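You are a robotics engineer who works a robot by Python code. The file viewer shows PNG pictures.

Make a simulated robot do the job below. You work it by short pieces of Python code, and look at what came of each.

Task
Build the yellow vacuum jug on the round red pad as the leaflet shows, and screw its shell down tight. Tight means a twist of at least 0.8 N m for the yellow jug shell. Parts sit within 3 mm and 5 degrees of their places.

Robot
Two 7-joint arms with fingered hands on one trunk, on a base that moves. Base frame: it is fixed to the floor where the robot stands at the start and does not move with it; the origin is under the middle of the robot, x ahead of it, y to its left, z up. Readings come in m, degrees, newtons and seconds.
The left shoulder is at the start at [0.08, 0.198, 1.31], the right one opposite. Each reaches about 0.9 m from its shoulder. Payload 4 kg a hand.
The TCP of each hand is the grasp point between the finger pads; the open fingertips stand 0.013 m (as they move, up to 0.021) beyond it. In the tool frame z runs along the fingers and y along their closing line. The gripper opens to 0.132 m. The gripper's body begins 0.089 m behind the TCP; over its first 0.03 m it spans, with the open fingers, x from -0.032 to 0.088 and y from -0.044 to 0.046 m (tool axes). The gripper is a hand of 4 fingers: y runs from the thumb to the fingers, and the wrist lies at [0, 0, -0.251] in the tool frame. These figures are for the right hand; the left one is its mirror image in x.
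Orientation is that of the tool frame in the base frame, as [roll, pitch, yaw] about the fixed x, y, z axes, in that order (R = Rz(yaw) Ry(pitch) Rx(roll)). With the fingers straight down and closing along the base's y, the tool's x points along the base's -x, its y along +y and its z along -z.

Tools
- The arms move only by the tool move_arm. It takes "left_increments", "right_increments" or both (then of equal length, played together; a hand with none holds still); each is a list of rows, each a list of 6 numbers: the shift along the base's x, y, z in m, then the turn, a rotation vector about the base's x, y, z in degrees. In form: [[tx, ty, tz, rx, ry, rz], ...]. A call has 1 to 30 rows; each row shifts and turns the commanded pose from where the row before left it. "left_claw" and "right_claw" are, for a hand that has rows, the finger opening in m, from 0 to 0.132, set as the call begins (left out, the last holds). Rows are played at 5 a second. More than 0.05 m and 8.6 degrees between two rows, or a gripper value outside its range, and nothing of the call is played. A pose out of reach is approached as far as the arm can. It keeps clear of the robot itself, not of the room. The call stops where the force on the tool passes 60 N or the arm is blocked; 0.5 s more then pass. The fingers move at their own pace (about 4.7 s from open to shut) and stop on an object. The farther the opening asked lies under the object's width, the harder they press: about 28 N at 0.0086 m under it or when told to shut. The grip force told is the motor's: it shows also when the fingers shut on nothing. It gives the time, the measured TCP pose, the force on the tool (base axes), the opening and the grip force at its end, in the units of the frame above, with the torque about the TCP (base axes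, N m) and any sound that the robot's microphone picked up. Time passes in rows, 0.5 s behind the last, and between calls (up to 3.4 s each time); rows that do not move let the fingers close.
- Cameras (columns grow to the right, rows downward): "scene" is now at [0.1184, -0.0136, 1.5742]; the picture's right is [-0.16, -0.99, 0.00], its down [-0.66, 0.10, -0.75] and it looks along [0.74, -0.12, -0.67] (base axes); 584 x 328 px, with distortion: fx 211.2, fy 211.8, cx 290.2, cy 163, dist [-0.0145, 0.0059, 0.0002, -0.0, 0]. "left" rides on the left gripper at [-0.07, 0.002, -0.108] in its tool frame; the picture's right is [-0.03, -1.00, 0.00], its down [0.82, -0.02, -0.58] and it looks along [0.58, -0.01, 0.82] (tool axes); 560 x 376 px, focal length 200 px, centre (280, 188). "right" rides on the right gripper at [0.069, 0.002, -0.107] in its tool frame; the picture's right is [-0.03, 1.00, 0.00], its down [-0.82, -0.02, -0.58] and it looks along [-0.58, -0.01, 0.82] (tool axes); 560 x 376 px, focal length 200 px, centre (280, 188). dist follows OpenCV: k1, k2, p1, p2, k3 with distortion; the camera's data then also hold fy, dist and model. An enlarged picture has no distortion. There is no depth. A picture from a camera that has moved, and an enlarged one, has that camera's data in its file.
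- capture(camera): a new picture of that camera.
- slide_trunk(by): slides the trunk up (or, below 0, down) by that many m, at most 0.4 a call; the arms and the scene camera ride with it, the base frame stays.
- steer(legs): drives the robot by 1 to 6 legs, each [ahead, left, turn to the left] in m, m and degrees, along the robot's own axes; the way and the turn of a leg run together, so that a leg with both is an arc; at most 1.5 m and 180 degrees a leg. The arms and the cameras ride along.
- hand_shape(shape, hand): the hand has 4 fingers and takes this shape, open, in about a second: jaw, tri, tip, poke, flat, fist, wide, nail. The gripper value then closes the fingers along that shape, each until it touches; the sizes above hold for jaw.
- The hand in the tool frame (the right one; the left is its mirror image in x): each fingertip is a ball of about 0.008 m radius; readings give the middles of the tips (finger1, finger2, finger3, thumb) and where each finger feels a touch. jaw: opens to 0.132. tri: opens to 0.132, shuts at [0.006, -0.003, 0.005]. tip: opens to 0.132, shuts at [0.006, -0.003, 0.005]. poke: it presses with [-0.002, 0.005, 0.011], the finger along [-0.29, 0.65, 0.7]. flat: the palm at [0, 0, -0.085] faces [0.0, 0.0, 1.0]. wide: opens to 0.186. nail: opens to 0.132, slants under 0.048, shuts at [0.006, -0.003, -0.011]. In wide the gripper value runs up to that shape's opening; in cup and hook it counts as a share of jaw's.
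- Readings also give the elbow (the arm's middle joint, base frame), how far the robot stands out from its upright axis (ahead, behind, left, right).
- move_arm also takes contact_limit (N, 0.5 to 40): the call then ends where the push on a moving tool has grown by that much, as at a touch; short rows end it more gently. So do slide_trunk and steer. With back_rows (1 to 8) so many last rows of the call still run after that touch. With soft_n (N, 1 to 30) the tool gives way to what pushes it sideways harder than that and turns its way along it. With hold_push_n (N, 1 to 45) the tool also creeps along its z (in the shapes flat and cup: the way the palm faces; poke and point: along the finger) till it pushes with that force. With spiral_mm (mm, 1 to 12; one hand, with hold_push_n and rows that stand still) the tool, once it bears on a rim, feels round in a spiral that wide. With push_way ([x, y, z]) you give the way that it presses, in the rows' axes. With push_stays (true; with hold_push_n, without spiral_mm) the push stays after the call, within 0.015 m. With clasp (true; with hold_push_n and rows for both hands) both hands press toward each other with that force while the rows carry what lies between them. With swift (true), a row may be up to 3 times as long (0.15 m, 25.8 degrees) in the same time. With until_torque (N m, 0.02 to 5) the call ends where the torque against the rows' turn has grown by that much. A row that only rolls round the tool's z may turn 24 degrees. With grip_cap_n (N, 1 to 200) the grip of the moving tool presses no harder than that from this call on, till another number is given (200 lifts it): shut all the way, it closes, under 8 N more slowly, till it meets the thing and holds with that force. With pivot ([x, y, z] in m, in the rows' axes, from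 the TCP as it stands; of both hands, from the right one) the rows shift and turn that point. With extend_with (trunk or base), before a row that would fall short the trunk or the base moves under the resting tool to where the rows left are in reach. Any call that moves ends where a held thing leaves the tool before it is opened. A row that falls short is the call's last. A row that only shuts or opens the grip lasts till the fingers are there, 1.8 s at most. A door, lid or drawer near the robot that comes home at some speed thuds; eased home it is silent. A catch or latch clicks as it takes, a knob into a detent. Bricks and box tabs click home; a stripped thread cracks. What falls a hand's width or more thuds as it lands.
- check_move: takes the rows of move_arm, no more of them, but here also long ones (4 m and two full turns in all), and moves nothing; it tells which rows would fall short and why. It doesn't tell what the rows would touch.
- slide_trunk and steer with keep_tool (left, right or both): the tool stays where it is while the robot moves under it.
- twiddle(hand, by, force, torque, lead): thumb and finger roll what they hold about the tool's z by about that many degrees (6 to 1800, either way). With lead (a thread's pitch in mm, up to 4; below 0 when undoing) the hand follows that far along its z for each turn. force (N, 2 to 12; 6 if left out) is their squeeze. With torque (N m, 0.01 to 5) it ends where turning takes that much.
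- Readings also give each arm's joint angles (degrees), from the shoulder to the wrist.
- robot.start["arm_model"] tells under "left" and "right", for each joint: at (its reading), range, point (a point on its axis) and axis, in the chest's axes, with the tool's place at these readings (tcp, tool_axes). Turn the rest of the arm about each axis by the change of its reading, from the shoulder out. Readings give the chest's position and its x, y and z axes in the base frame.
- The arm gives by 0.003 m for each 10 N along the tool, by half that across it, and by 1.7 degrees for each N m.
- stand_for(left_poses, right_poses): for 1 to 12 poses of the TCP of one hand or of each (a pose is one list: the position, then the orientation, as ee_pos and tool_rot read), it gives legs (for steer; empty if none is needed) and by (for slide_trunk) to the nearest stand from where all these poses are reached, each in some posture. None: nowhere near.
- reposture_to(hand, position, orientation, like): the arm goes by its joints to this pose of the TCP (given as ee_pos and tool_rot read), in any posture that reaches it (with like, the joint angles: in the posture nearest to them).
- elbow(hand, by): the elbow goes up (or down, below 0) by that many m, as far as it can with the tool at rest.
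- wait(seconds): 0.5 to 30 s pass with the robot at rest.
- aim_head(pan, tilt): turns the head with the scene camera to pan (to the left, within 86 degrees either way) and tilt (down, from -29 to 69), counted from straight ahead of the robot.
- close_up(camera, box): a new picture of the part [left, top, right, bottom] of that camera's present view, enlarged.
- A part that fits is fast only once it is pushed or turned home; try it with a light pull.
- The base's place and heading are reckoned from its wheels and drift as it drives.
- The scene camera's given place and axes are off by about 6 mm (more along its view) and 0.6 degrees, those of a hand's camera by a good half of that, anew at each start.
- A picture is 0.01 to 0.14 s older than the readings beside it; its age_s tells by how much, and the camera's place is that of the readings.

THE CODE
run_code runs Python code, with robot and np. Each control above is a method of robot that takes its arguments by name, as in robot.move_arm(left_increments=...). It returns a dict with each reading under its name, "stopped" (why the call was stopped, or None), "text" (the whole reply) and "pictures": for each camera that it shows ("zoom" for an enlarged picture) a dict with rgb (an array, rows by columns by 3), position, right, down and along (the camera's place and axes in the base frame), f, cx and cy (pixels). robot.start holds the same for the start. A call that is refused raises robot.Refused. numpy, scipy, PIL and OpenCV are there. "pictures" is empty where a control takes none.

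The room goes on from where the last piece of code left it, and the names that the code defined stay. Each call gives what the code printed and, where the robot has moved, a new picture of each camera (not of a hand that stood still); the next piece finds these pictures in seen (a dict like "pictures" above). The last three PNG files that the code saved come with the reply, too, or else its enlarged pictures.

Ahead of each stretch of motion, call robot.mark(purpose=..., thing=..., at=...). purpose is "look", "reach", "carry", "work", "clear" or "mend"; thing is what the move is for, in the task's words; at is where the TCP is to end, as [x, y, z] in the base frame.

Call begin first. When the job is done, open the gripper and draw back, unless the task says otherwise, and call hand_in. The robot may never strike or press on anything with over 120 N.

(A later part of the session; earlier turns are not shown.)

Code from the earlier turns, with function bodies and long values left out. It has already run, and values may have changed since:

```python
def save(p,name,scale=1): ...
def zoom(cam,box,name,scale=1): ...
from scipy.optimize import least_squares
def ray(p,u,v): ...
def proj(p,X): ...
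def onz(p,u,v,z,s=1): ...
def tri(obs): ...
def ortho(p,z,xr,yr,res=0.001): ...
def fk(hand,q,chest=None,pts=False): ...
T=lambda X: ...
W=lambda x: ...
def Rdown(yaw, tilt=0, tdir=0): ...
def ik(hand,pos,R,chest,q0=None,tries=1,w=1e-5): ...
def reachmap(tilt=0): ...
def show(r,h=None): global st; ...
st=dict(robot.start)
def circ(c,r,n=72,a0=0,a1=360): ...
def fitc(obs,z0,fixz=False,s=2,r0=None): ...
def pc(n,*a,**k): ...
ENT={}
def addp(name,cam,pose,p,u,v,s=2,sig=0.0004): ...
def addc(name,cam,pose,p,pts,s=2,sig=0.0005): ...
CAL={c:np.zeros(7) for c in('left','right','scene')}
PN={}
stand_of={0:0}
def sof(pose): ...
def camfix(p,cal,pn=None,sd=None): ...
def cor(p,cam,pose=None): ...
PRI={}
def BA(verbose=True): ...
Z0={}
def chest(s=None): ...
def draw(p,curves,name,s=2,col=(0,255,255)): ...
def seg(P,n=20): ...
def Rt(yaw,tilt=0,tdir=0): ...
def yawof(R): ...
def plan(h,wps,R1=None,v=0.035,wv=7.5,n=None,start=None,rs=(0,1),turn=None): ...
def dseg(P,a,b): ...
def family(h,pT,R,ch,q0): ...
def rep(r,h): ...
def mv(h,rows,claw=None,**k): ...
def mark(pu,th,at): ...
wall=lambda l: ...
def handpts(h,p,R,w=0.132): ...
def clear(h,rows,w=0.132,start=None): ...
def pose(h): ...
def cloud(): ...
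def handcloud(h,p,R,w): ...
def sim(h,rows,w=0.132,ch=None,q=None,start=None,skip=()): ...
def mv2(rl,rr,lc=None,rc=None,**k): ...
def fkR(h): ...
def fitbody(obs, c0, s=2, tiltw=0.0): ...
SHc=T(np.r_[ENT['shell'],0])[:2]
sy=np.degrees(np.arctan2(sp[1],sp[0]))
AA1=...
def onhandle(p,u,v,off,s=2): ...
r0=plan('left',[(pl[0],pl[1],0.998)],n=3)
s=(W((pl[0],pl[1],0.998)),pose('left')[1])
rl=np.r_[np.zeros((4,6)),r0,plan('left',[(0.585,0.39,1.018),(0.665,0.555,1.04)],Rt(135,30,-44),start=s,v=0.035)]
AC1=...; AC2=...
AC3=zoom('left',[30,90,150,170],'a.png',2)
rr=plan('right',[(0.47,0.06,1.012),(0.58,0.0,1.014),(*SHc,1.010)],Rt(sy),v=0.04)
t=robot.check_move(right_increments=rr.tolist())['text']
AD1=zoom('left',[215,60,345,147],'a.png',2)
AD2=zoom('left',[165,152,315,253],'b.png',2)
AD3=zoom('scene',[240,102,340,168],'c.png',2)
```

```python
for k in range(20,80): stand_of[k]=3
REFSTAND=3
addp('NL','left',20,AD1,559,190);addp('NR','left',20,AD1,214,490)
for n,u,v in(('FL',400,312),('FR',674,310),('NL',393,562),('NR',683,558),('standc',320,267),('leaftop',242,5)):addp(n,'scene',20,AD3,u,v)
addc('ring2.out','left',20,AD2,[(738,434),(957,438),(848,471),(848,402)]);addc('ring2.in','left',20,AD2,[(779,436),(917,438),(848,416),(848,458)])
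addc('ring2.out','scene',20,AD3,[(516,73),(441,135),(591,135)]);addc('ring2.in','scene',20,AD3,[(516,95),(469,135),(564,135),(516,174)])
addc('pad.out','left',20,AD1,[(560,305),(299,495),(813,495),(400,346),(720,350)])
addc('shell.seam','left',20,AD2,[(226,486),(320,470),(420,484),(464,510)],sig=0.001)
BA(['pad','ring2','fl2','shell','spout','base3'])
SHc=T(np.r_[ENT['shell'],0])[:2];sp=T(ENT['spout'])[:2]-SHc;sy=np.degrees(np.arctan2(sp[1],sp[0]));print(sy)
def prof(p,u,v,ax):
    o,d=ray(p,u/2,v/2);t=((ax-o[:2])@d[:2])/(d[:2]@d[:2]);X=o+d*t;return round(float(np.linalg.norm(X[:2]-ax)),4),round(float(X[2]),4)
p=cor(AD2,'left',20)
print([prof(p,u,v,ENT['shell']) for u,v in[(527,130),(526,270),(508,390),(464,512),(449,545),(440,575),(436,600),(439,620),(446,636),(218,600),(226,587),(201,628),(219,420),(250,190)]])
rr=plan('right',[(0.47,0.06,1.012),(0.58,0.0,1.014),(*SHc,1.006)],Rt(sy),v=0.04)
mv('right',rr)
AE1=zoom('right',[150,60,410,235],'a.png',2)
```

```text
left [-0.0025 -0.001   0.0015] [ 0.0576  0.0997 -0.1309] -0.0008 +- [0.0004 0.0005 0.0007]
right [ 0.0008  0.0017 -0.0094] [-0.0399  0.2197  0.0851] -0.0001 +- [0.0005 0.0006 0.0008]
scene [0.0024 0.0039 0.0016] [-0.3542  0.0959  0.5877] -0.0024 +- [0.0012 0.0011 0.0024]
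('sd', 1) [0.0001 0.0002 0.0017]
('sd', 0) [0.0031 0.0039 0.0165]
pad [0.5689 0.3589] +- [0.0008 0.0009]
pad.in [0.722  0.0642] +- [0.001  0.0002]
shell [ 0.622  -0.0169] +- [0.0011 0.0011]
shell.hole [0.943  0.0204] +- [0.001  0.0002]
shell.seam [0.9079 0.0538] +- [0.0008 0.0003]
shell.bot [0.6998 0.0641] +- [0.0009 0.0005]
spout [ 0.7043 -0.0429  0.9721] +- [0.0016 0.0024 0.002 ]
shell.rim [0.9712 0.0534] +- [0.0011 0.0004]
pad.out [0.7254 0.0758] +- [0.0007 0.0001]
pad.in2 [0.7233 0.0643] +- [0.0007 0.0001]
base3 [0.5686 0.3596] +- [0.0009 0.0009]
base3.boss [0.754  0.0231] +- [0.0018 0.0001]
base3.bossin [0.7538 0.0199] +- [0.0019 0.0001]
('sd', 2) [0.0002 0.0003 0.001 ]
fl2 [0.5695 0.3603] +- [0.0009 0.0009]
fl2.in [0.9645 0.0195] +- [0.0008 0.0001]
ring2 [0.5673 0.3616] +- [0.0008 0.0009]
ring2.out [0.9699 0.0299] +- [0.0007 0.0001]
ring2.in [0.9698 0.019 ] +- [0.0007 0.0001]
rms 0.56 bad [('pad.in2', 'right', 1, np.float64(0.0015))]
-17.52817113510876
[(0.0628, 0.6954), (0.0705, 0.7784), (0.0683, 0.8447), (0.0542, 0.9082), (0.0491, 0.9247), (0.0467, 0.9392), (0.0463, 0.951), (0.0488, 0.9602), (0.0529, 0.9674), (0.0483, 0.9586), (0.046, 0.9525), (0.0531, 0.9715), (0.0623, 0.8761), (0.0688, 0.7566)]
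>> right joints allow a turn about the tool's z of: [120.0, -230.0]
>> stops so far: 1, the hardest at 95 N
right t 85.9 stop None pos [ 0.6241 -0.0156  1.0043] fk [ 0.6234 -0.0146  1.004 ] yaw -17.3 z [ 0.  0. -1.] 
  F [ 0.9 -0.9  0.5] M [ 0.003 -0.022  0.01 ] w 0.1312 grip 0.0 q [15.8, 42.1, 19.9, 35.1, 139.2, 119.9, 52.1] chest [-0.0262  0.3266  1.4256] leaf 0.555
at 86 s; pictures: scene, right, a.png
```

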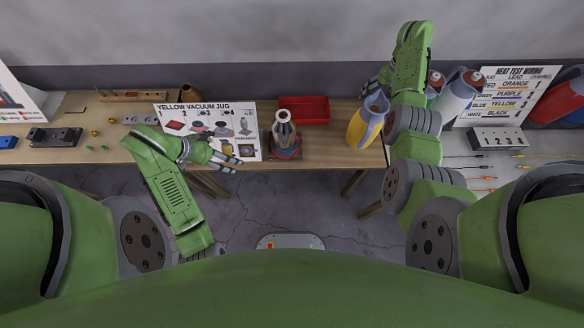

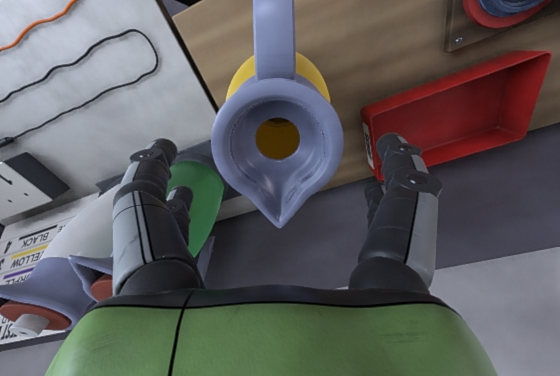

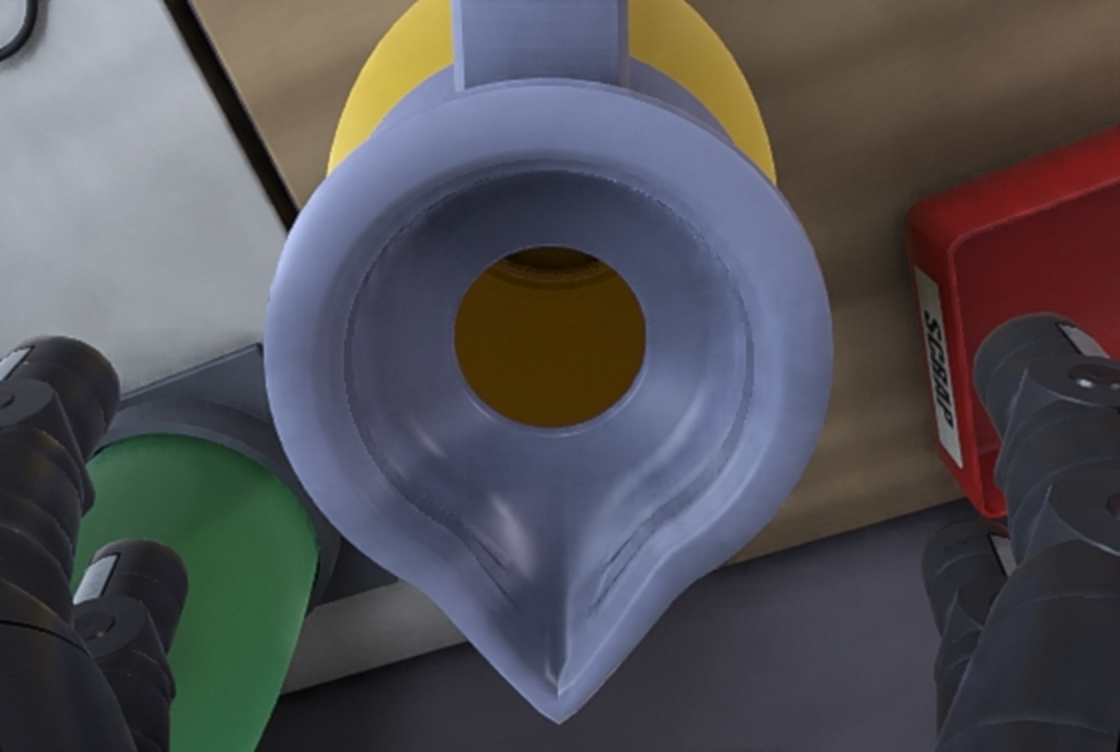

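```python
def sprof(p,u,v,ax):
    o,d=ray(p,u/2,v/2);t=((ax-o[:2])@d[:2])/(d[:2]@d[:2]);X=o+d*t;n=np.array([-d[1],d[0]]);n/=np.linalg.norm(n);return float((X[:2]-ax)@n),float(X[2]),n
def pair(nm,p,a,b,ax=None):
    ax=ENT['pad'] if ax is None else ax
    A_=sprof(p,*a,ax);B_=sprof(p,*b,ax);n=A_[2]+B_[2];n=T(np.r_[n/np.linalg.norm(n),0])[:2]
    print(nm,'off %.4f r %.4f z %.3f'%((A_[0]+B_[0])/2,abs(A_[0]-B_[0])/2,(A_[1]+B_[1])/2),'dir',n.round(2));return (A_[0]+B_[0])/2,n
p=cor(AD2,'left',20);pair('ring',p,(738.5,420),(957,423));pair('neck',p,(755,370),(950,365));pair('shoulder',p,(677,195),(1031,195))
p=cor(AD1,'left',20);pair('pad',p,(299,485),(813,485));pair('base',p,(341,495),(773,497));pair('flask low',p,(368,700),(747,700))
p=cor(AD3,'scene',20);pair('ring',p,(441,137),(591,137));pair('shoulder',p,(402,230),(643,230));pair('pad',p,(388,428),(687,428));pair('base',p,(411,428),(663,428))
p=cor(AC1,'scene',19);pair('ring',p,(461,185),(646,185));pair('shoulder',p,(414,240),(711,240));pair('pad',p,(401,355),(760,355));pair('base',p,(428,355),(732,355))
AE2=zoom('left',[250,180,310,220],'a.png',2)
AE3=zoom('scene',[262,106,308,136],'b.png',2)
draw(p,[circ([*ENT['pad'],z],r) for z,r in((0.9699,0.0299),(0.90,0.0524),(0.7254,0.0758),(0.774,0.0515))],'c.png')
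```

```text
ring off 0.0008 r 0.0303 z 0.965 dir [0.69 0.73]
neck off 0.0019 r 0.0275 z 0.949 dir [0.68 0.73]
shoulder off 0.0018 r 0.0523 z 0.897 dir [0.69 0.73]
pad off 0.0001 r 0.0759 z 0.727 dir [0.69 0.73]
base off 0.0004 r 0.0639 z 0.727 dir [0.69 0.73]
flask low off 0.0013 r 0.0529 z 0.797 dir [0.69 0.73]
ring off 0.0030 r 0.0301 z 0.969 dir [-0.07  1.  ]
shoulder off 0.0021 r 0.0517 z 0.908 dir [-0.07  1.  ]
pad off -0.0004 r 0.0754 z 0.741 dir [-0.06  1.  ]
base off -0.0000 r 0.0638 z 0.736 dir [-0.07  1.  ]
ring off 0.0020 r 0.0297 z 0.975 dir [-0.14  0.99]
shoulder off 0.0003 r 0.0508 z 0.937 dir [-0.13  0.99]
pad off -0.0026 r 0.0722 z 0.818 dir [-0.12  0.99]
base off -0.0017 r 0.0621 z 0.790 dir [-0.12  0.99]
at 86 s; pictures: a.png, b.png, c.png
```

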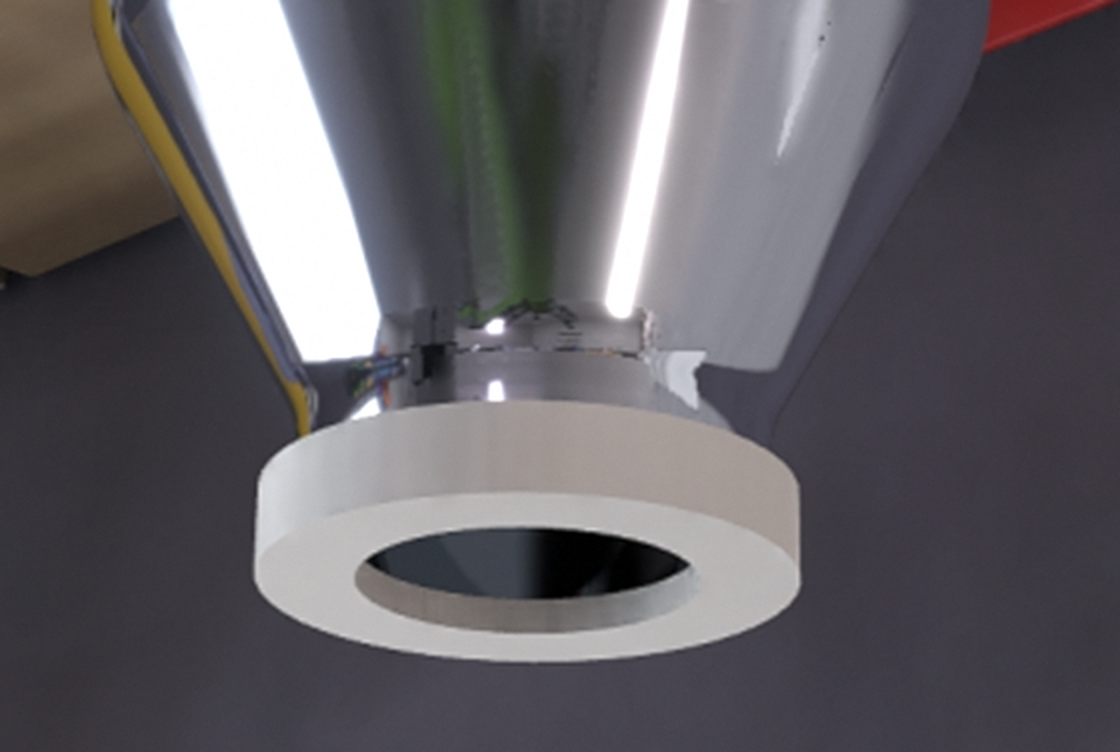

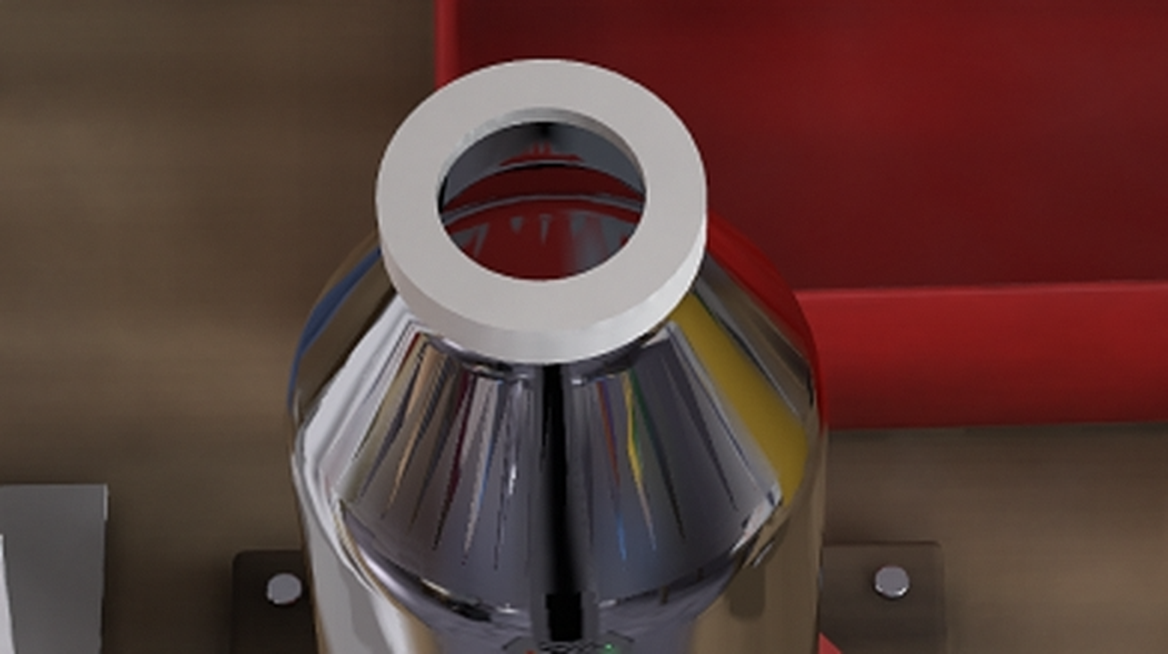

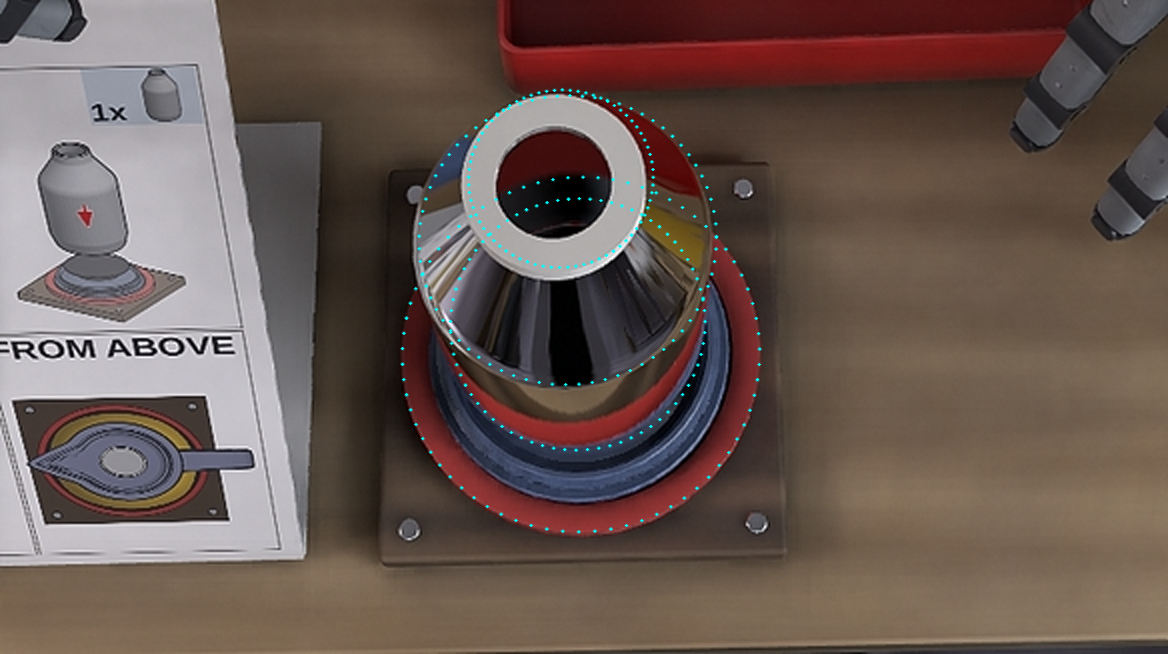

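```python
AE4=robot.close_up(camera='right',box=[430,10,500,57])['pictures']['zoom']
addc('shell.hole','right',21,AE1,[(550,244),(452,338),(649,338),(550,433),(480,272),(620,272)],sig=0.0005)
addc('shell.rim','right',21,AE1,[(265,345),(833,345),(548,84),(345,160),(752,160),(345,535),(765,528)],sig=0.001)
addp('spout','right',21,AE1,561,724,sig=0.0015)
BA(['pad','ring2','shell','spout'])
SHc=T(np.r_[ENT['shell'],0])[:2];PAD=T(np.r_[ENT['pad'],0])[:2];RT=PAD+[0.0003,0.0008]
print(T(PN['right',21][:3]))
FLK=(*PAD,0.778)
rl=plan('left',[(0.50,0.425,1.025),(*(RT+[-0.004,0.004]),1.005),(*RT,0.987)],Rt(135),v=0.035)
sr=(np.array(st['right_ee_pos'])+PN['right',21][:3],pose('right')[1])
rr=plan('right',[(*SHc,0.99),(*SHc,0.953)],Rt(sy),n=len(rl),start=sr)
sim('left',rl,0.08)
t=robot.check_move(left_increments=rl.tolist(),right_increments=rr.tolist())['text'];print(t)
if t.startswith('every row'):
    mark('mend','white ring',(*RT,0.976))
    mv2(rl,rr,lc=0.068)
    AF1=zoom('left',[190,95,370,215],'a.png',2)
    AF2=zoom('left',[170,20,390,167],'b.png',2)
    AF3=zoom('right',[130,60,430,290],'c.png',2)
```

```text
left [-0.0025 -0.001   0.0015] [ 0.0547  0.1243 -0.1549] -0.0011 +- [0.0004 0.0005 0.0007]
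right [ 0.0007  0.0019 -0.0092] [-0.0266  0.2288  0.0616] -0.0005 +- [0.0005 0.0006 0.0008]
scene [0.0024 0.0037 0.0018] [-0.3597  0.0893  0.5522] -0.0025 +- [0.0012 0.0011 0.0024]
('sd', 1) [0.0004 0.0008 0.0021]
('sd', 0) [0.0036 0.0043 0.0168]
pad [0.569  0.3594] +- [0.0006 0.0007]
pad.in [0.7221 0.0642] +- [0.001  0.0002]
shell [ 0.6224 -0.016 ] +- [0.0007 0.0008]
shell.hole [0.9433 0.0208] +- [0.001  0.0002]
shell.seam [0.9081 0.0537] +- [0.0008 0.0003]
shell.bot [0.6998 0.0639] +- [0.0009 0.0005]
spout [ 0.7047 -0.0419  0.9723] +- [0.0013 0.0019 0.0018]
shell.rim [0.9711 0.0532] +- [0.001  0.0003]
pad.out [0.7255 0.0758] +- [0.0007 0.0001]
pad.in2 [0.7235 0.0642] +- [0.0007 0.0001]
('sd', 2) [0.0006 0.0008 0.0015]
ring2 [0.5674 0.3621] +- [0.0006 0.0007]
ring2.out [0.97   0.0299] +- [0.0007 0.0001]
ring2.in [0.9699 0.019 ] +- [0.0007 0.0001]
rms 0.56 bad [('pad.in2', 'right', 1, np.float64(0.0015))]
[-0.0001 -0.0004 -0.0003]
left 12 rows; end [0.5693 0.3602 0.987 ] [-19.  31.  22.  49. 134. 128.  17.] {'ik': (-0.0, 11), 'flask hand': (0.037, 11)}
every row is in reach
left fingertips at the last pose, as now bent (base frame): [[0.596, -0.029, 0.981], [0.602, -0.065, 0.98], [0.748, -0.04, 0.981], [0.742, -0.004, 0.98]]
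right fingertips at the last pose, as now bent (base frame): [[0.546, -0.314, 0.948], [0.568, -0.343, 0.948], [0.451, -0.431, 0.948], [0.428, -0.402, 0.948]]
>> left joints allow a turn about the tool's z of: [200.0, -160.0]
>> right joints allow a turn about the tool's z of: [110.0, -230.0]
>> stops so far: 1, the hardest at 95 N
left t 89.4 stop None pos [0.5692 0.3591 0.9863] fk [0.5686 0.3583 0.9863] yaw 135.0 z [-0.0025 -0.0049 -1.    ] 
  F [-1.3  0.2  0.2] M [-0.014  0.002  0.03 ] w 0.0681 grip 0.0 q [-18.9, 29.9, 23.0, 49.6, 134.4, 128.2, 16.6] chest [-0.0243  0.3242  1.4262] leaf 0.306
right t 89.4 stop None pos [ 0.6216 -0.0164  0.9534] fk [ 0.6214 -0.0168  0.9534] yaw -17.9 z [ 0.0005  0.0017 -1.    ] 
  F [-0.3  0.2  0.4] M [ 0.027  0.031 -0.01 ] w 0.1312 grip 0.0 q [15.9, 44.0, 12.2, 33.9, 144.8, 109.5, 58.1] chest [-0.0243  0.3242  1.4262] leaf 0.541
at 89 s; pictures: scene, right, left, a.png, b.png, c.png
```

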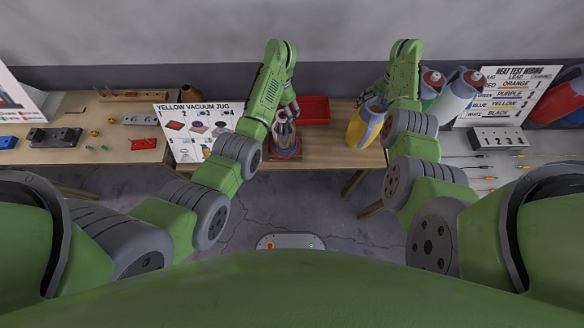

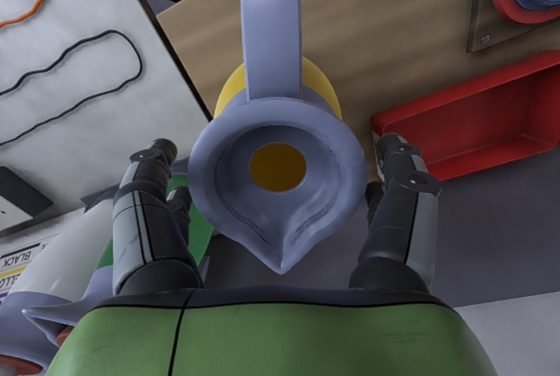

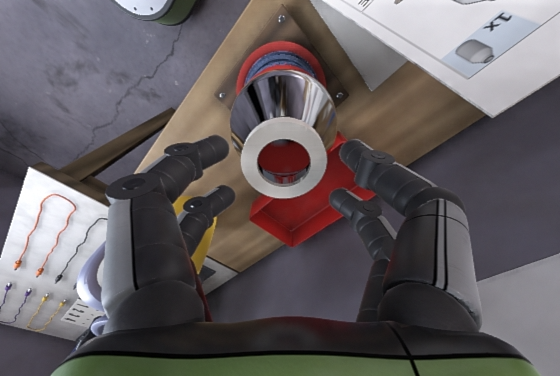

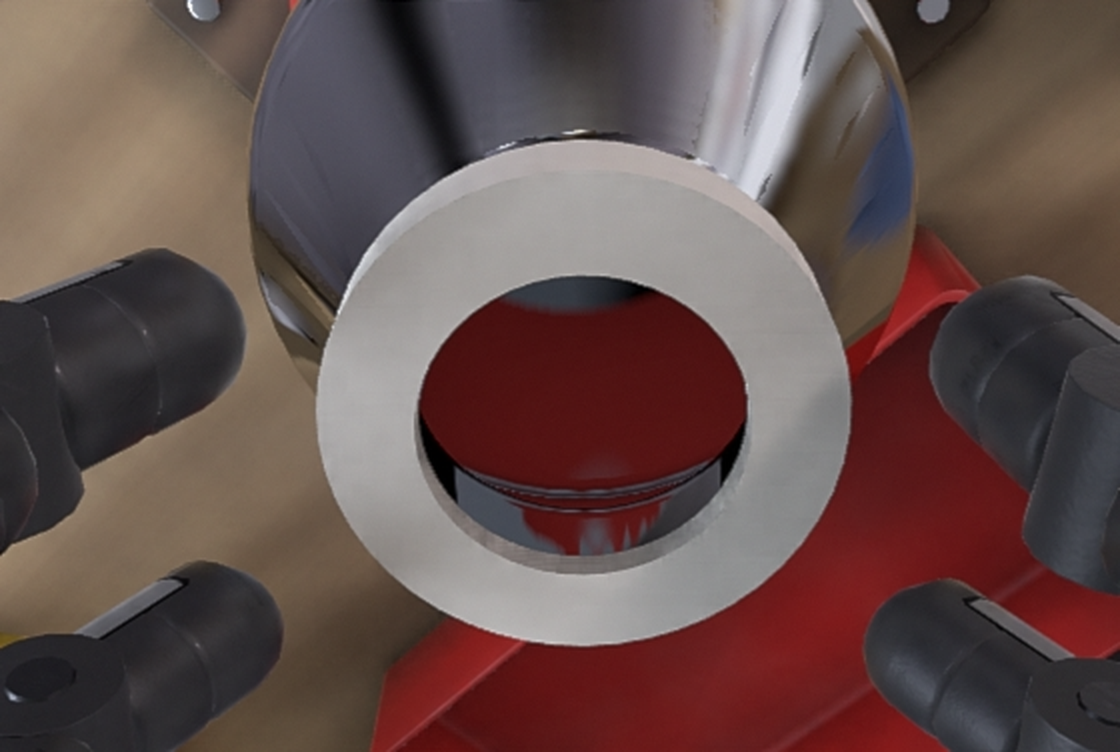

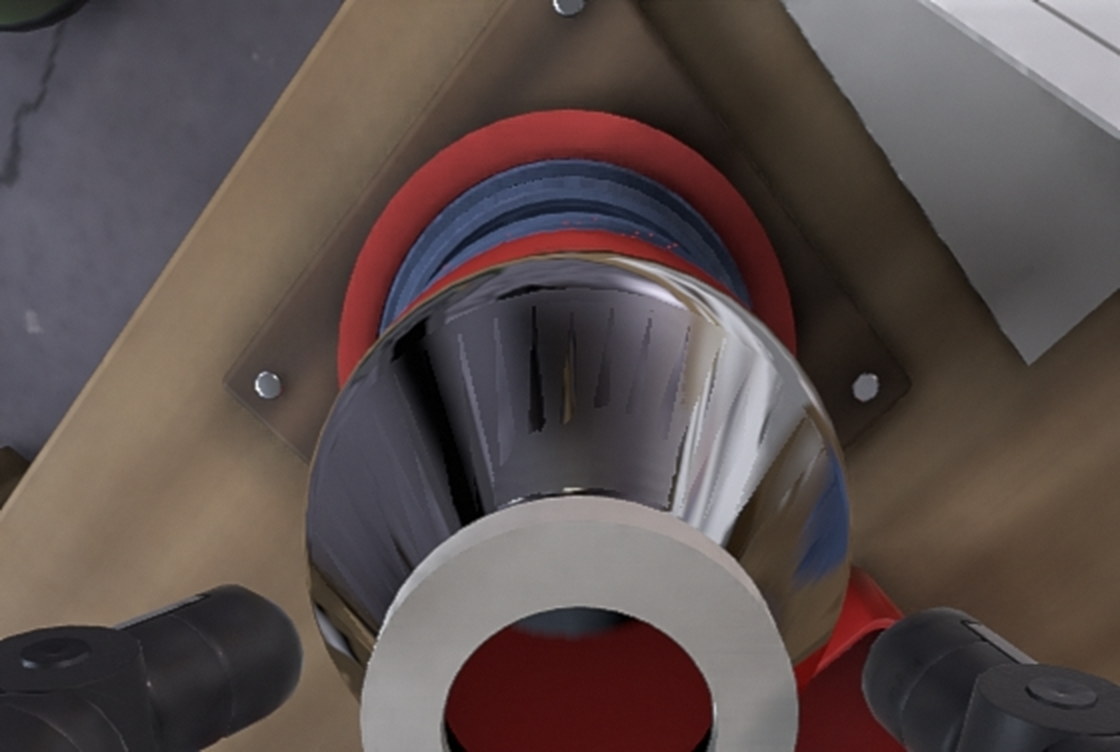

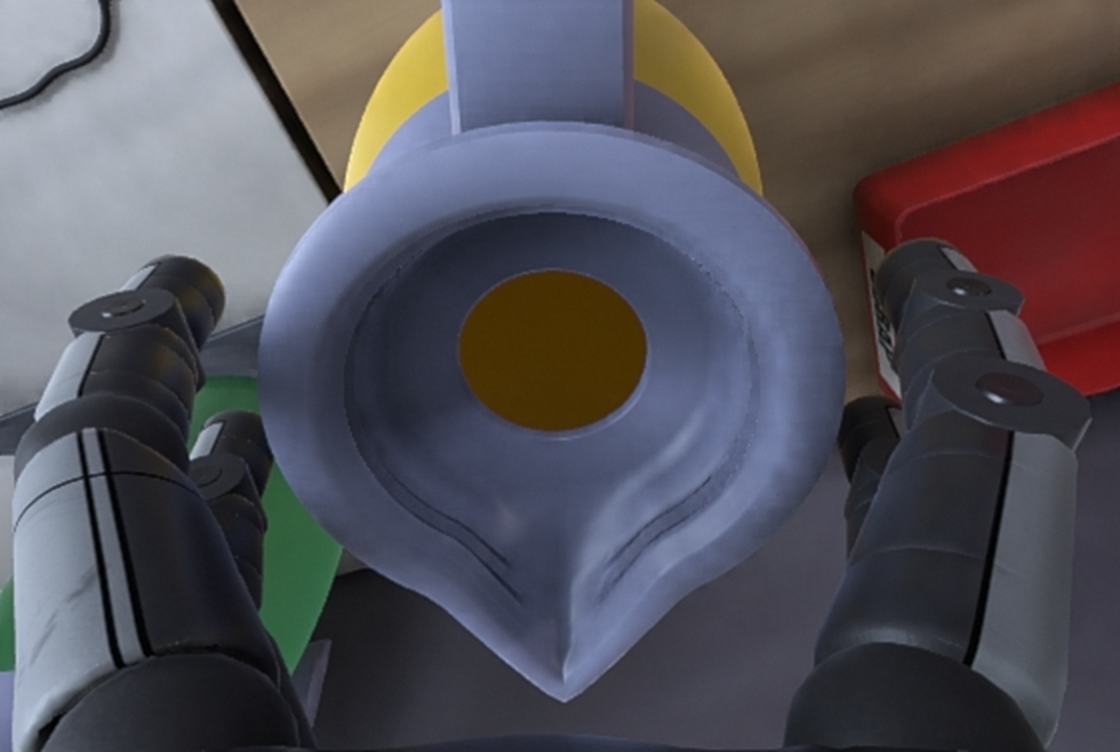

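```python
addp('NR','left',22,AF2,268,385);addp('FL','left',22,AF2,866,388);addp('standc','left',22,AF2,1029,365);addp('NL','left',22,AF2,568,2,sig=0.0007)
addc('ring2.out','left',22,AF1,[(584,170),(316,408),(852,408),(584,646),(400,577),(768,578)]);addc('ring2.in','left',22,AF1,[(583,276),(414,426),(753,426),(584,575)])
addc('shell.hole','right',22,AF3,[(553,269),(457,352),(649,352),(553,437)])
addc('shell.rim','right',22,AF3,[(259,368),(846,370),(548,125)],sig=0.001)
addp('spout','right',22,AF3,564,703,sig=0.0015)
BA(['pad','ring2','shell','spout'])
tl=T(np.array(st['left_ee_pos'])+PN['left',22][:3]);tr=T(np.array(st['right_ee_pos'])+PN['right',22][:3]);print(tl,tr)
# where the ring sat in the grip earlier, carried to the present hand pose
p17=cor(AA1,'left');p22=cor(AF1,'left',22);ob=[(p22,0,0.0299,[(571,232),(286,478),(854,478),(572,720),(385,303),(760,303),(400,668),(740,670)]),(p22,0,0.019,[(571,342),(391,495),(750,495),(571,647)])]
g=fitbody(ob,(0.57,0.36,0.98))
```

```text
left [-0.0026 -0.0011  0.0012] [ 0.0301  0.1418 -0.1714] -0.0001 +- [0.0003 0.0005 0.0007]
right [ 0.0006  0.0019 -0.0089] [-0.0105  0.2404  0.0591] -0.0009 +- [0.0005 0.0006 0.0008]
scene [0.0026 0.0034 0.0022] [-0.3835  0.0794  0.5524] -0.0027 +- [0.0011 0.0011 0.0024]
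('sd', 1) [0.0006 0.0005 0.0013]
('sd', 0) [0.0039 0.0041 0.0162]
pad [0.5693 0.3592] +- [0.0005 0.0005]
pad.in [0.7221 0.0642] +- [0.001  0.0002]
shell [ 0.6224 -0.0161] +- [0.0006 0.0007]
shell.hole [0.9435 0.0209] +- [0.0009 0.0001]
shell.seam [0.9082 0.0537] +- [0.0008 0.0003]
shell.bot [0.6998 0.0637] +- [0.0009 0.0005]
spout [ 0.7048 -0.042   0.9723] +- [0.0012 0.0017 0.0016]
shell.rim [0.9712 0.0531] +- [0.0009 0.0003]
pad.out [0.7255 0.0758] +- [0.0006 0.0001]
pad.in2 [0.7234 0.0642] +- [0.0007 0.0001]
('sd', 2) [0.0008 0.0005 0.0008]
ring2 [0.5678 0.3619] +- [0.0005 0.0005]
ring2.out [0.9699 0.0299] +- [0.0007 0.0001]
ring2.in [0.9698 0.019 ] +- [0.0007 0.0001]
rms 0.56 bad [('pad.in2', 'right', 1, np.float64(0.0015))]
[0.5696 0.3599 0.9868] [ 0.6216 -0.0165  0.9529]
centre [0.5692 0.3585 0.9799] tilt deg [-0.1  -0.25] err 0.00025
at 89 s; pictures: none, as the robot has not moved
```

```python
rl=np.array([np.r_[W([-0.0012,0.0031,-0.005]),0,0,0],[0,0,-0.004,0,0,0],[0,0,-0.002,0,0,0]]);rr=np.zeros_like(rl);rr[0,:3]=W([0.0008,0.0004,0])
mv2(rl,rr,lc=0.058,rc=0.098)
mv2(np.zeros((5,6)),np.zeros((5,6)),lc=0.040,rc=0.07,grip_cap_n=5)
AG1=zoom('left',[190,95,370,215],'a.png',2)
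AG2=zoom('left',[170,10,390,157],'b.png',2)
AG3=zoom('right',[130,60,430,290],'c.png',2)
```

```text
>> left joints allow a turn about the tool's z of: [200.0, -150.0]
>> right joints allow a turn about the tool's z of: [110.0, -230.0]
>> stops so far: 1, the hardest at 95 N
left t 90.5 stop None pos [0.5682 0.3625 0.9756] fk [0.5683 0.3617 0.9763] yaw 134.9 z [-0.0037 -0.0037 -1.    ] 
  F [-0.   0.6  0.8] M [-0.02   0.011  0.   ] w 0.0574 grip 0.1 q [-18.6, 29.6, 22.0, 49.8, 135.5, 126.3, 17.4] chest [-0.0239  0.3238  1.4262] leaf 0.297
right t 90.5 stop None pos [ 0.6227 -0.0163  0.9539] fk [ 0.6226 -0.017   0.954 ] yaw -17.9 z [ 0.0005  0.0017 -1.    ] 
  F [ 0.7 -0.6 -0.9] M [-0.014  0.002 -0.01 ] w 0.1003 grip 0.1 q [15.9, 44.4, 12.0, 33.6, 144.9, 109.4, 58.1] chest [-0.0239  0.3238  1.4262] leaf 0.541
>> left_mean force: [-0.08, -0.09, 0.12]
>> left_touch: [[-0.0153, 0.0257, 0.0063], [0.0159, 0.0248, 0.0048], [0.0148, -0.0238, 0.006], [-0.0157, -0.0236, 0.006]]
>> right_mean force: [-0.19, 0.09, -0.07]
>> right_touch: [[0.0174, 0.0434, 0.0038], [-0.0176, 0.043, 0.0035], [-0.0167, -0.0417, 0.0041], [0.017, -0.048, -0.0186]]
>> left joints allow a turn about the tool's z of: [200.0, -150.0]
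>> right joints allow a turn about the tool's z of: [110.0, -230.0]
>> stops so far: 1, the hardest at 95 N
left t 92.2 stop None pos [0.568  0.363  0.9755] fk [0.5678 0.3626 0.9759] yaw 135.0 z [-0.0025 -0.0049 -1.    ] 
  F [ 0.3 -0.6 -0.6] M [-0.014  0.002 -0.01 ] w 0.0443 grip 4.9 q [-18.5, 29.5, 22.0, 49.9, 135.5, 126.4, 17.4] chest [-0.024   0.3239  1.4262] leaf 0.296
right t 92.2 stop None pos [ 0.6229 -0.0161  0.954 ] fk [ 0.6232 -0.0166  0.9545] yaw -17.9 z [ 0.0011  0.0033 -1.    ] 
  F [-0.8  0.9  0.5] M [ 0.071 -0.048 -0.01 ] w 0.0828 grip 4.9 q [15.9, 44.4, 12.0, 33.7, 145.0, 109.4, 58.1] chest [-0.024   0.3239  1.4262] leaf 0.542
at 92 s; pictures: scene, right, left, a.png, b.png, c.png
```

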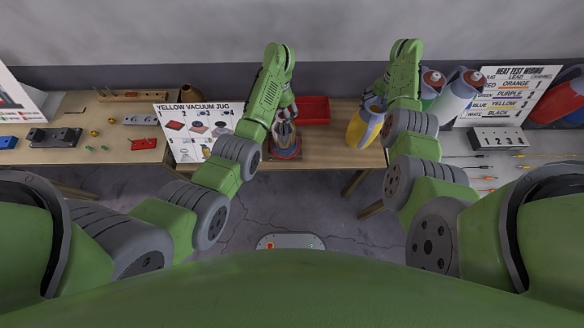

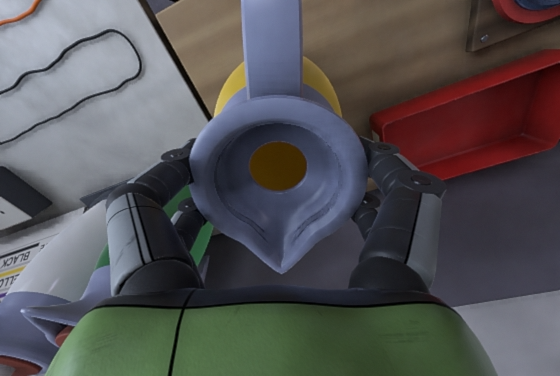

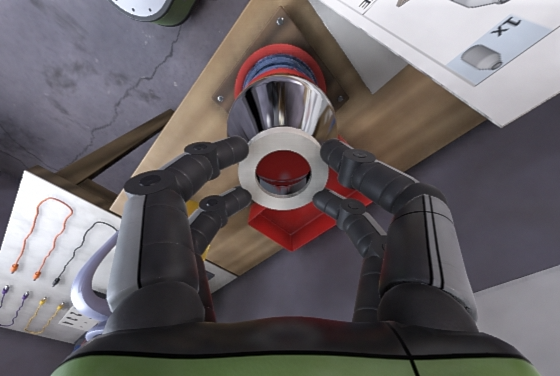

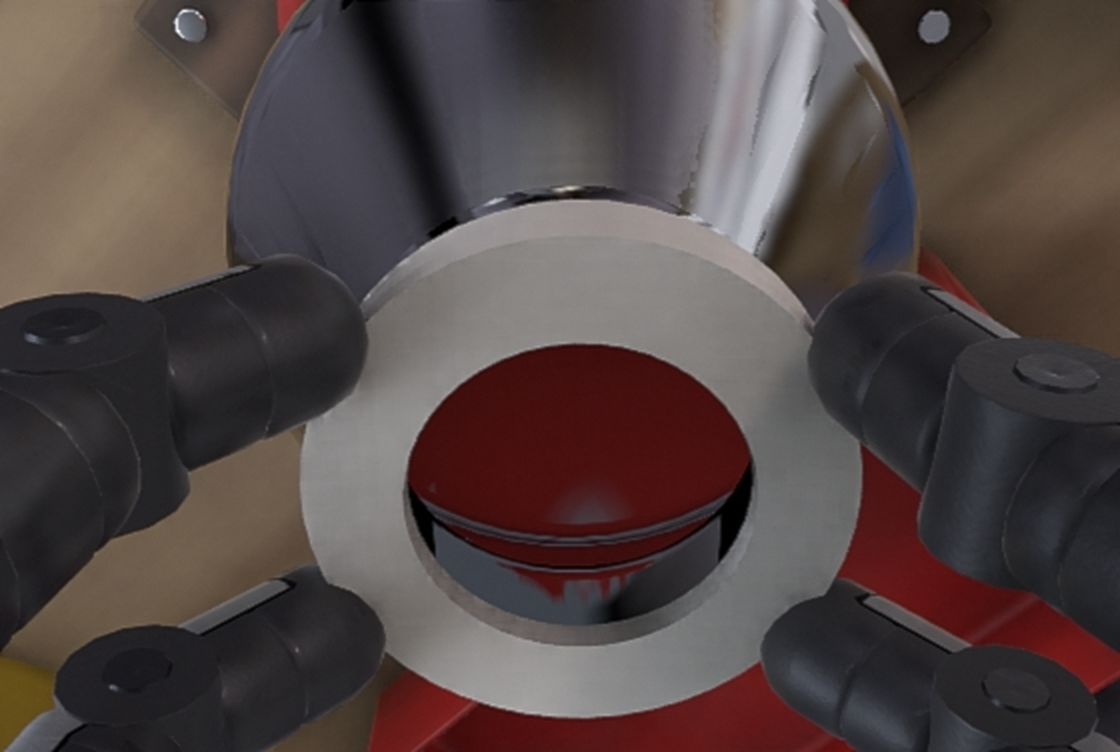

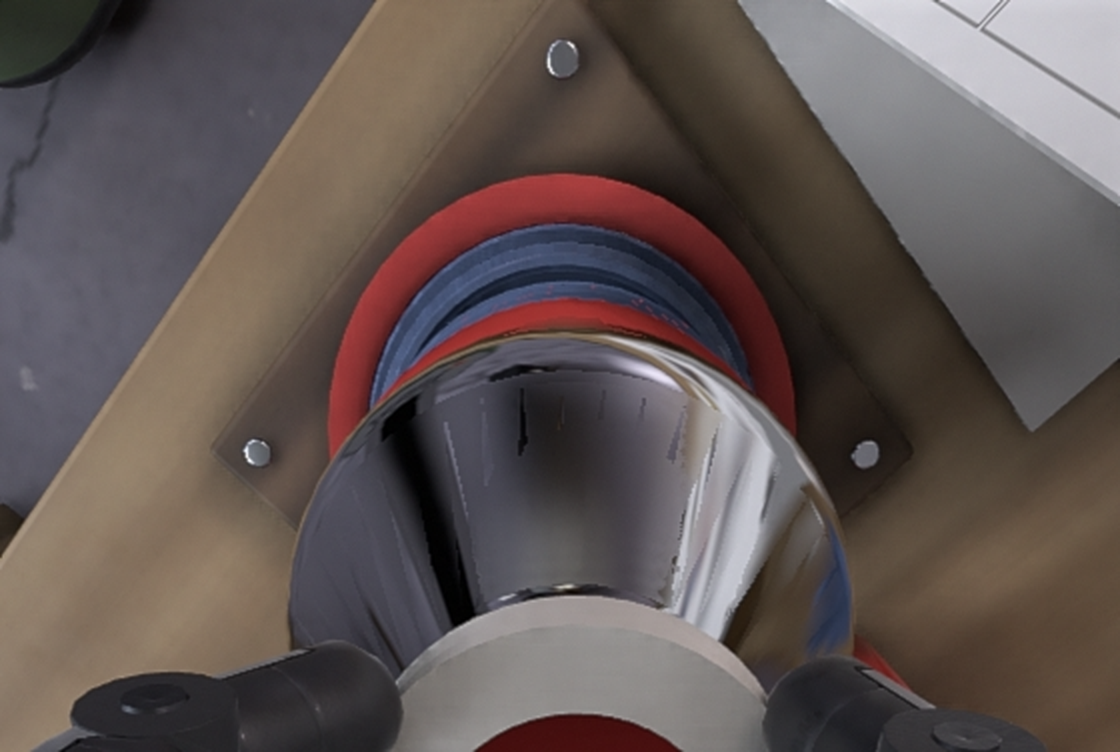

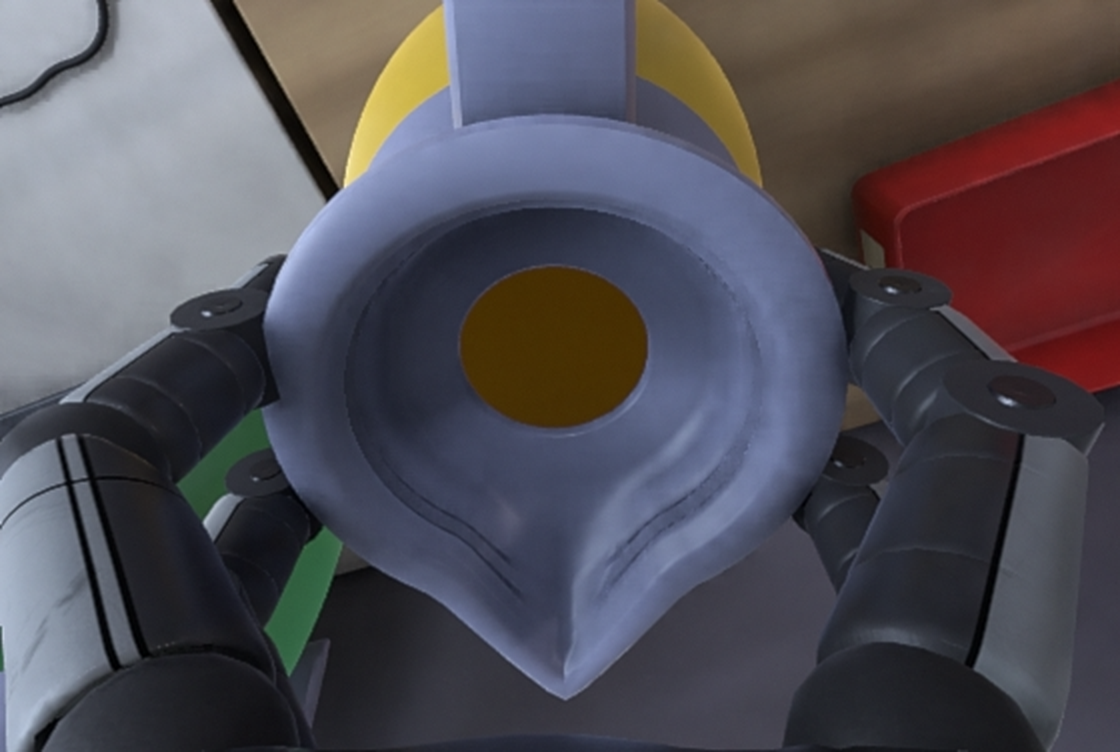

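```python
def locate(cam,pose_,obs):
    # small pose correction of one view from known points
    def f(x):
        out=[]
        for p,n,u,v in obs:
            O,A,A2=camfix(p,CAL[cam],x);D=(ray(p,u/2,v/2)[1]@A*[1,1,1+CAL[cam][6]])@A2.T;out+=list(np.cross(D,ENT[n]-O)/0.0003)
        return np.r_[out,x[:3]/0.0008,x[3:]/np.radians(0.06)]
    r=least_squares(f,np.zeros(6),x_scale=1e-3);PN[cam,pose_]=r.x;print(cam,'pose fix',T(r.x[:3]),np.degrees(T(r.x[3:])).round(2),'res',np.abs(r.fun[:-6]).max().round(1))
locate('left',23,[(AG2,'NL',563,59),(AG2,'NR',257,452),(AG2,'FL',866,455)])
p=cor(AG1,'left',23);rob=lambda p:[(p,0,0.0299,[(581,236),(300,478),(863,478),(582,718)]),(p,0,0.019,[(581,343),(403,495),(758,495),(581,646)])]
g=fitbody(rob(p),(0.57,0.36,0.97),tiltw=1)
PAD=T(np.r_[ENT['pad'],0])[:2];RT=PAD+[0.0002,0.0008];d=RT-g[:2];print(d)
mark('mend','white ring',(*RT,0.976))
mv('left',[np.r_[W([*d/2,0]),0,0,0]]*2)
AH1=zoom('left',[190,95,370,215],'a.png',2)
AH2=zoom('left',[170,10,390,157],'b.png',2)
```

```text
left pose fix [ 0.0008  0.0002 -0.    ] [ 0.   -0.03  0.05] res 1.0
centre [0.5691 0.3625 0.9694] tilt deg [-0. -0.] err 6e-05
[ 0.0003 -0.0024]
>> left_touch: [[-0.015, 0.0245, 0.0066], [0.0155, 0.0239, 0.0058], [0.0148, -0.0236, 0.0061], [-0.0163, -0.0239, 0.0062]]
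>> right_touch: [[0.0167, 0.0442, 0.0037], [-0.0177, 0.0438, 0.0037], [-0.0168, -0.0422, 0.0039], [0.0161, -0.0482, -0.0195]]
>> left joints allow a turn about the tool's z of: [200.0, -150.0]
>> stops so far: 1, the hardest at 95 N
left t 93.0 stop None pos [0.5681 0.3601 0.975 ] fk [0.5681 0.3601 0.976 ] yaw 135.0 z [-0.0025 -0.0049 -1.    ] 
  F [0.5 0.6 0.8] M [ 0.009 -0.03   0.   ] w 0.0442 grip 5.4 q [-18.8, 29.8, 21.8, 49.7, 135.5, 126.2, 17.7] chest [-0.024   0.3239  1.4262] leaf 0.297
at 93 s; pictures: scene, a.png, b.png
```

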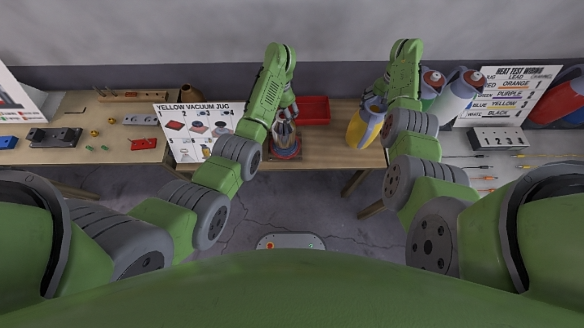

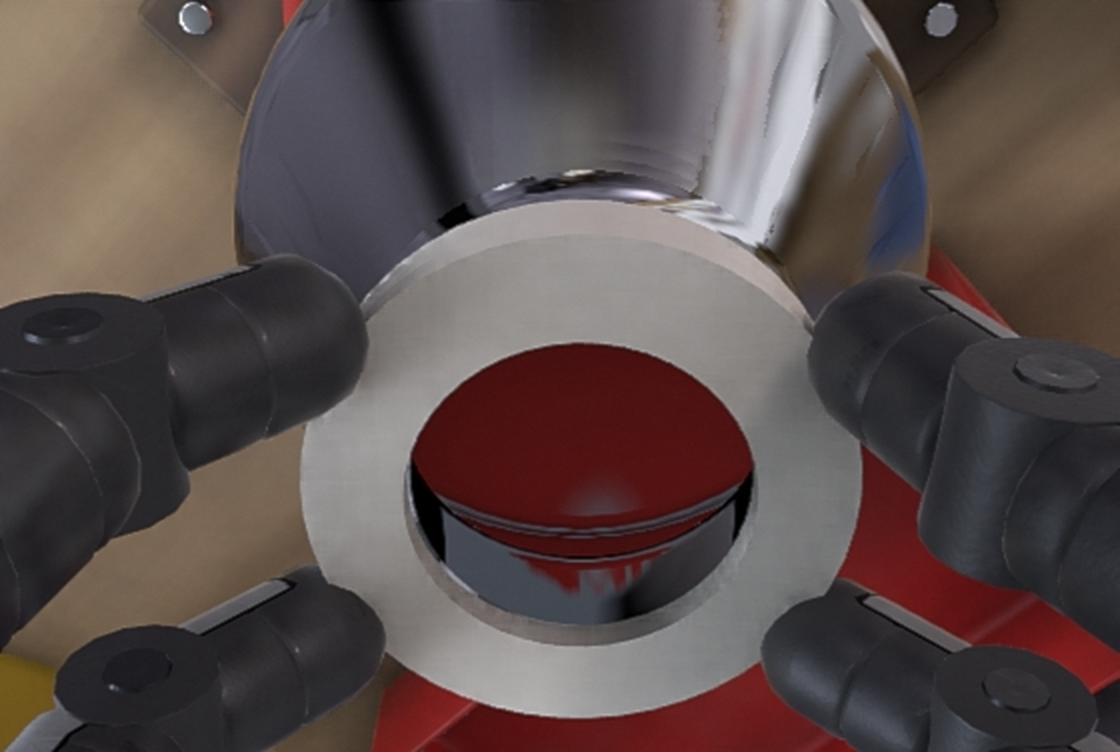

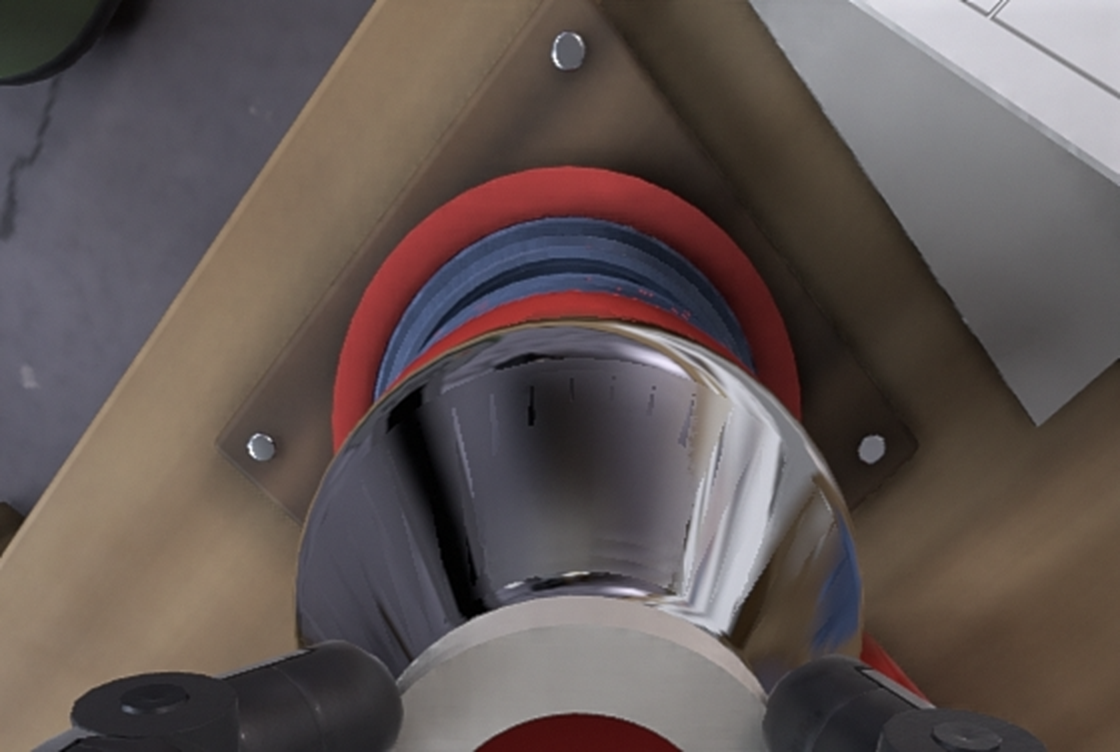

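```python
locate('left',24,[(AH2,'NL',568,51),(AH2,'NR',261,446),(AH2,'FL',872,449)])
g=fitbody(rob(cor(AH1,'left',24)),(0.57,0.36,0.97),tiltw=1);print(g[:2]-PAD)
pl=T(pose('left')[0])
r0=plan('left',[(pl[0],pl[1],1.0)],n=3);s=(W((pl[0],pl[1],1.0)),pose('left')[1])
rl=np.r_[np.zeros((4,6)),r0,plan('left',[(0.53,0.40,1.025),(0.368,0.56,1.03)],Rt(135,30,-45),start=s,v=0.04)]
sim('left',rl)
mark('clear','white ring',(0.368,0.56,1.03))
mv2(rl,np.zeros_like(rl),lc=0.132,rc=0.06,grip_cap_n=200)
print(st['right_fingertips'])
pick_shell=pose('right');pick_shell_raw=dict(st)
AI1=zoom('left',[165,152,315,253],'a.png',2)
AI2=zoom('scene',[240,90,400,168],'b.png',2)
AI3=zoom('right',[130,60,430,290],'c.png',2)
AI4=robot.close_up(camera='left',box=[215,60,345,147])['pictures']['zoom']
```

```text
left pose fix [ 0.0011 -0.0004  0.0001] [-0.02 -0.03  0.06] res 1.6
centre [0.5693 0.3604 0.9695] tilt deg [-0.  0.] err 6e-05
[-0.      0.0012]
left 17 rows; end [0.368 0.56  1.03 ] [ 27. -32.  43. 109. 158. 138. -24.] {'ik': (-0.0, 16), 'leaf hand': (0.046, 0), 'flask hand': (0.056, 0)}
>> right_touch: [[0.0173, 0.0451, 0.0032], [-0.017, 0.0445, 0.004], [-0.0159, -0.0408, 0.0036], [0.0171, -0.0439, -0.0174]]
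>> left joints allow a turn about the tool's z of: [150.0, -200.0]
>> right joints allow a turn about the tool's z of: [110.0, -230.0]
>> stops so far: 1, the hardest at 95 N
left t 98.5 stop None pos [0.3668 0.562  1.0308] fk [0.3659 0.5607 1.0309] yaw 135.0 z [ 0.3562 -0.3488 -0.8669] 
  F [-0.3 -1.2 -0.2] M [ 0.048 -0.015 -0.01 ] w 0.1305 grip 0.0 q [27.2, -32.4, 44.0, 108.6, 157.6, 138.0, -23.6] chest [-0.0268  0.324   1.4258] leaf 0.456
right t 98.5 stop None pos [ 0.6228 -0.0153  0.9537] fk [ 0.6218 -0.0167  0.9544] yaw -17.9 z [ 0.0005  0.0017 -1.    ] 
  F [-0.3 -1.  -1.1] M [-0.005 -0.028 -0.02 ] w 0.078 grip 28.2 q [15.8, 45.0, 11.5, 33.2, 145.1, 108.9, 58.5] chest [-0.0268  0.324   1.4258] leaf 0.542
[[0.0183, 0.0487, 0.0055], [-0.0184, 0.0488, 0.0052], [-0.0176, -0.0453, 0.0056], [0.0171, -0.0454, 0.0041]]
at 99 s; pictures: scene, right, left, a.png, b.png, c.png
```

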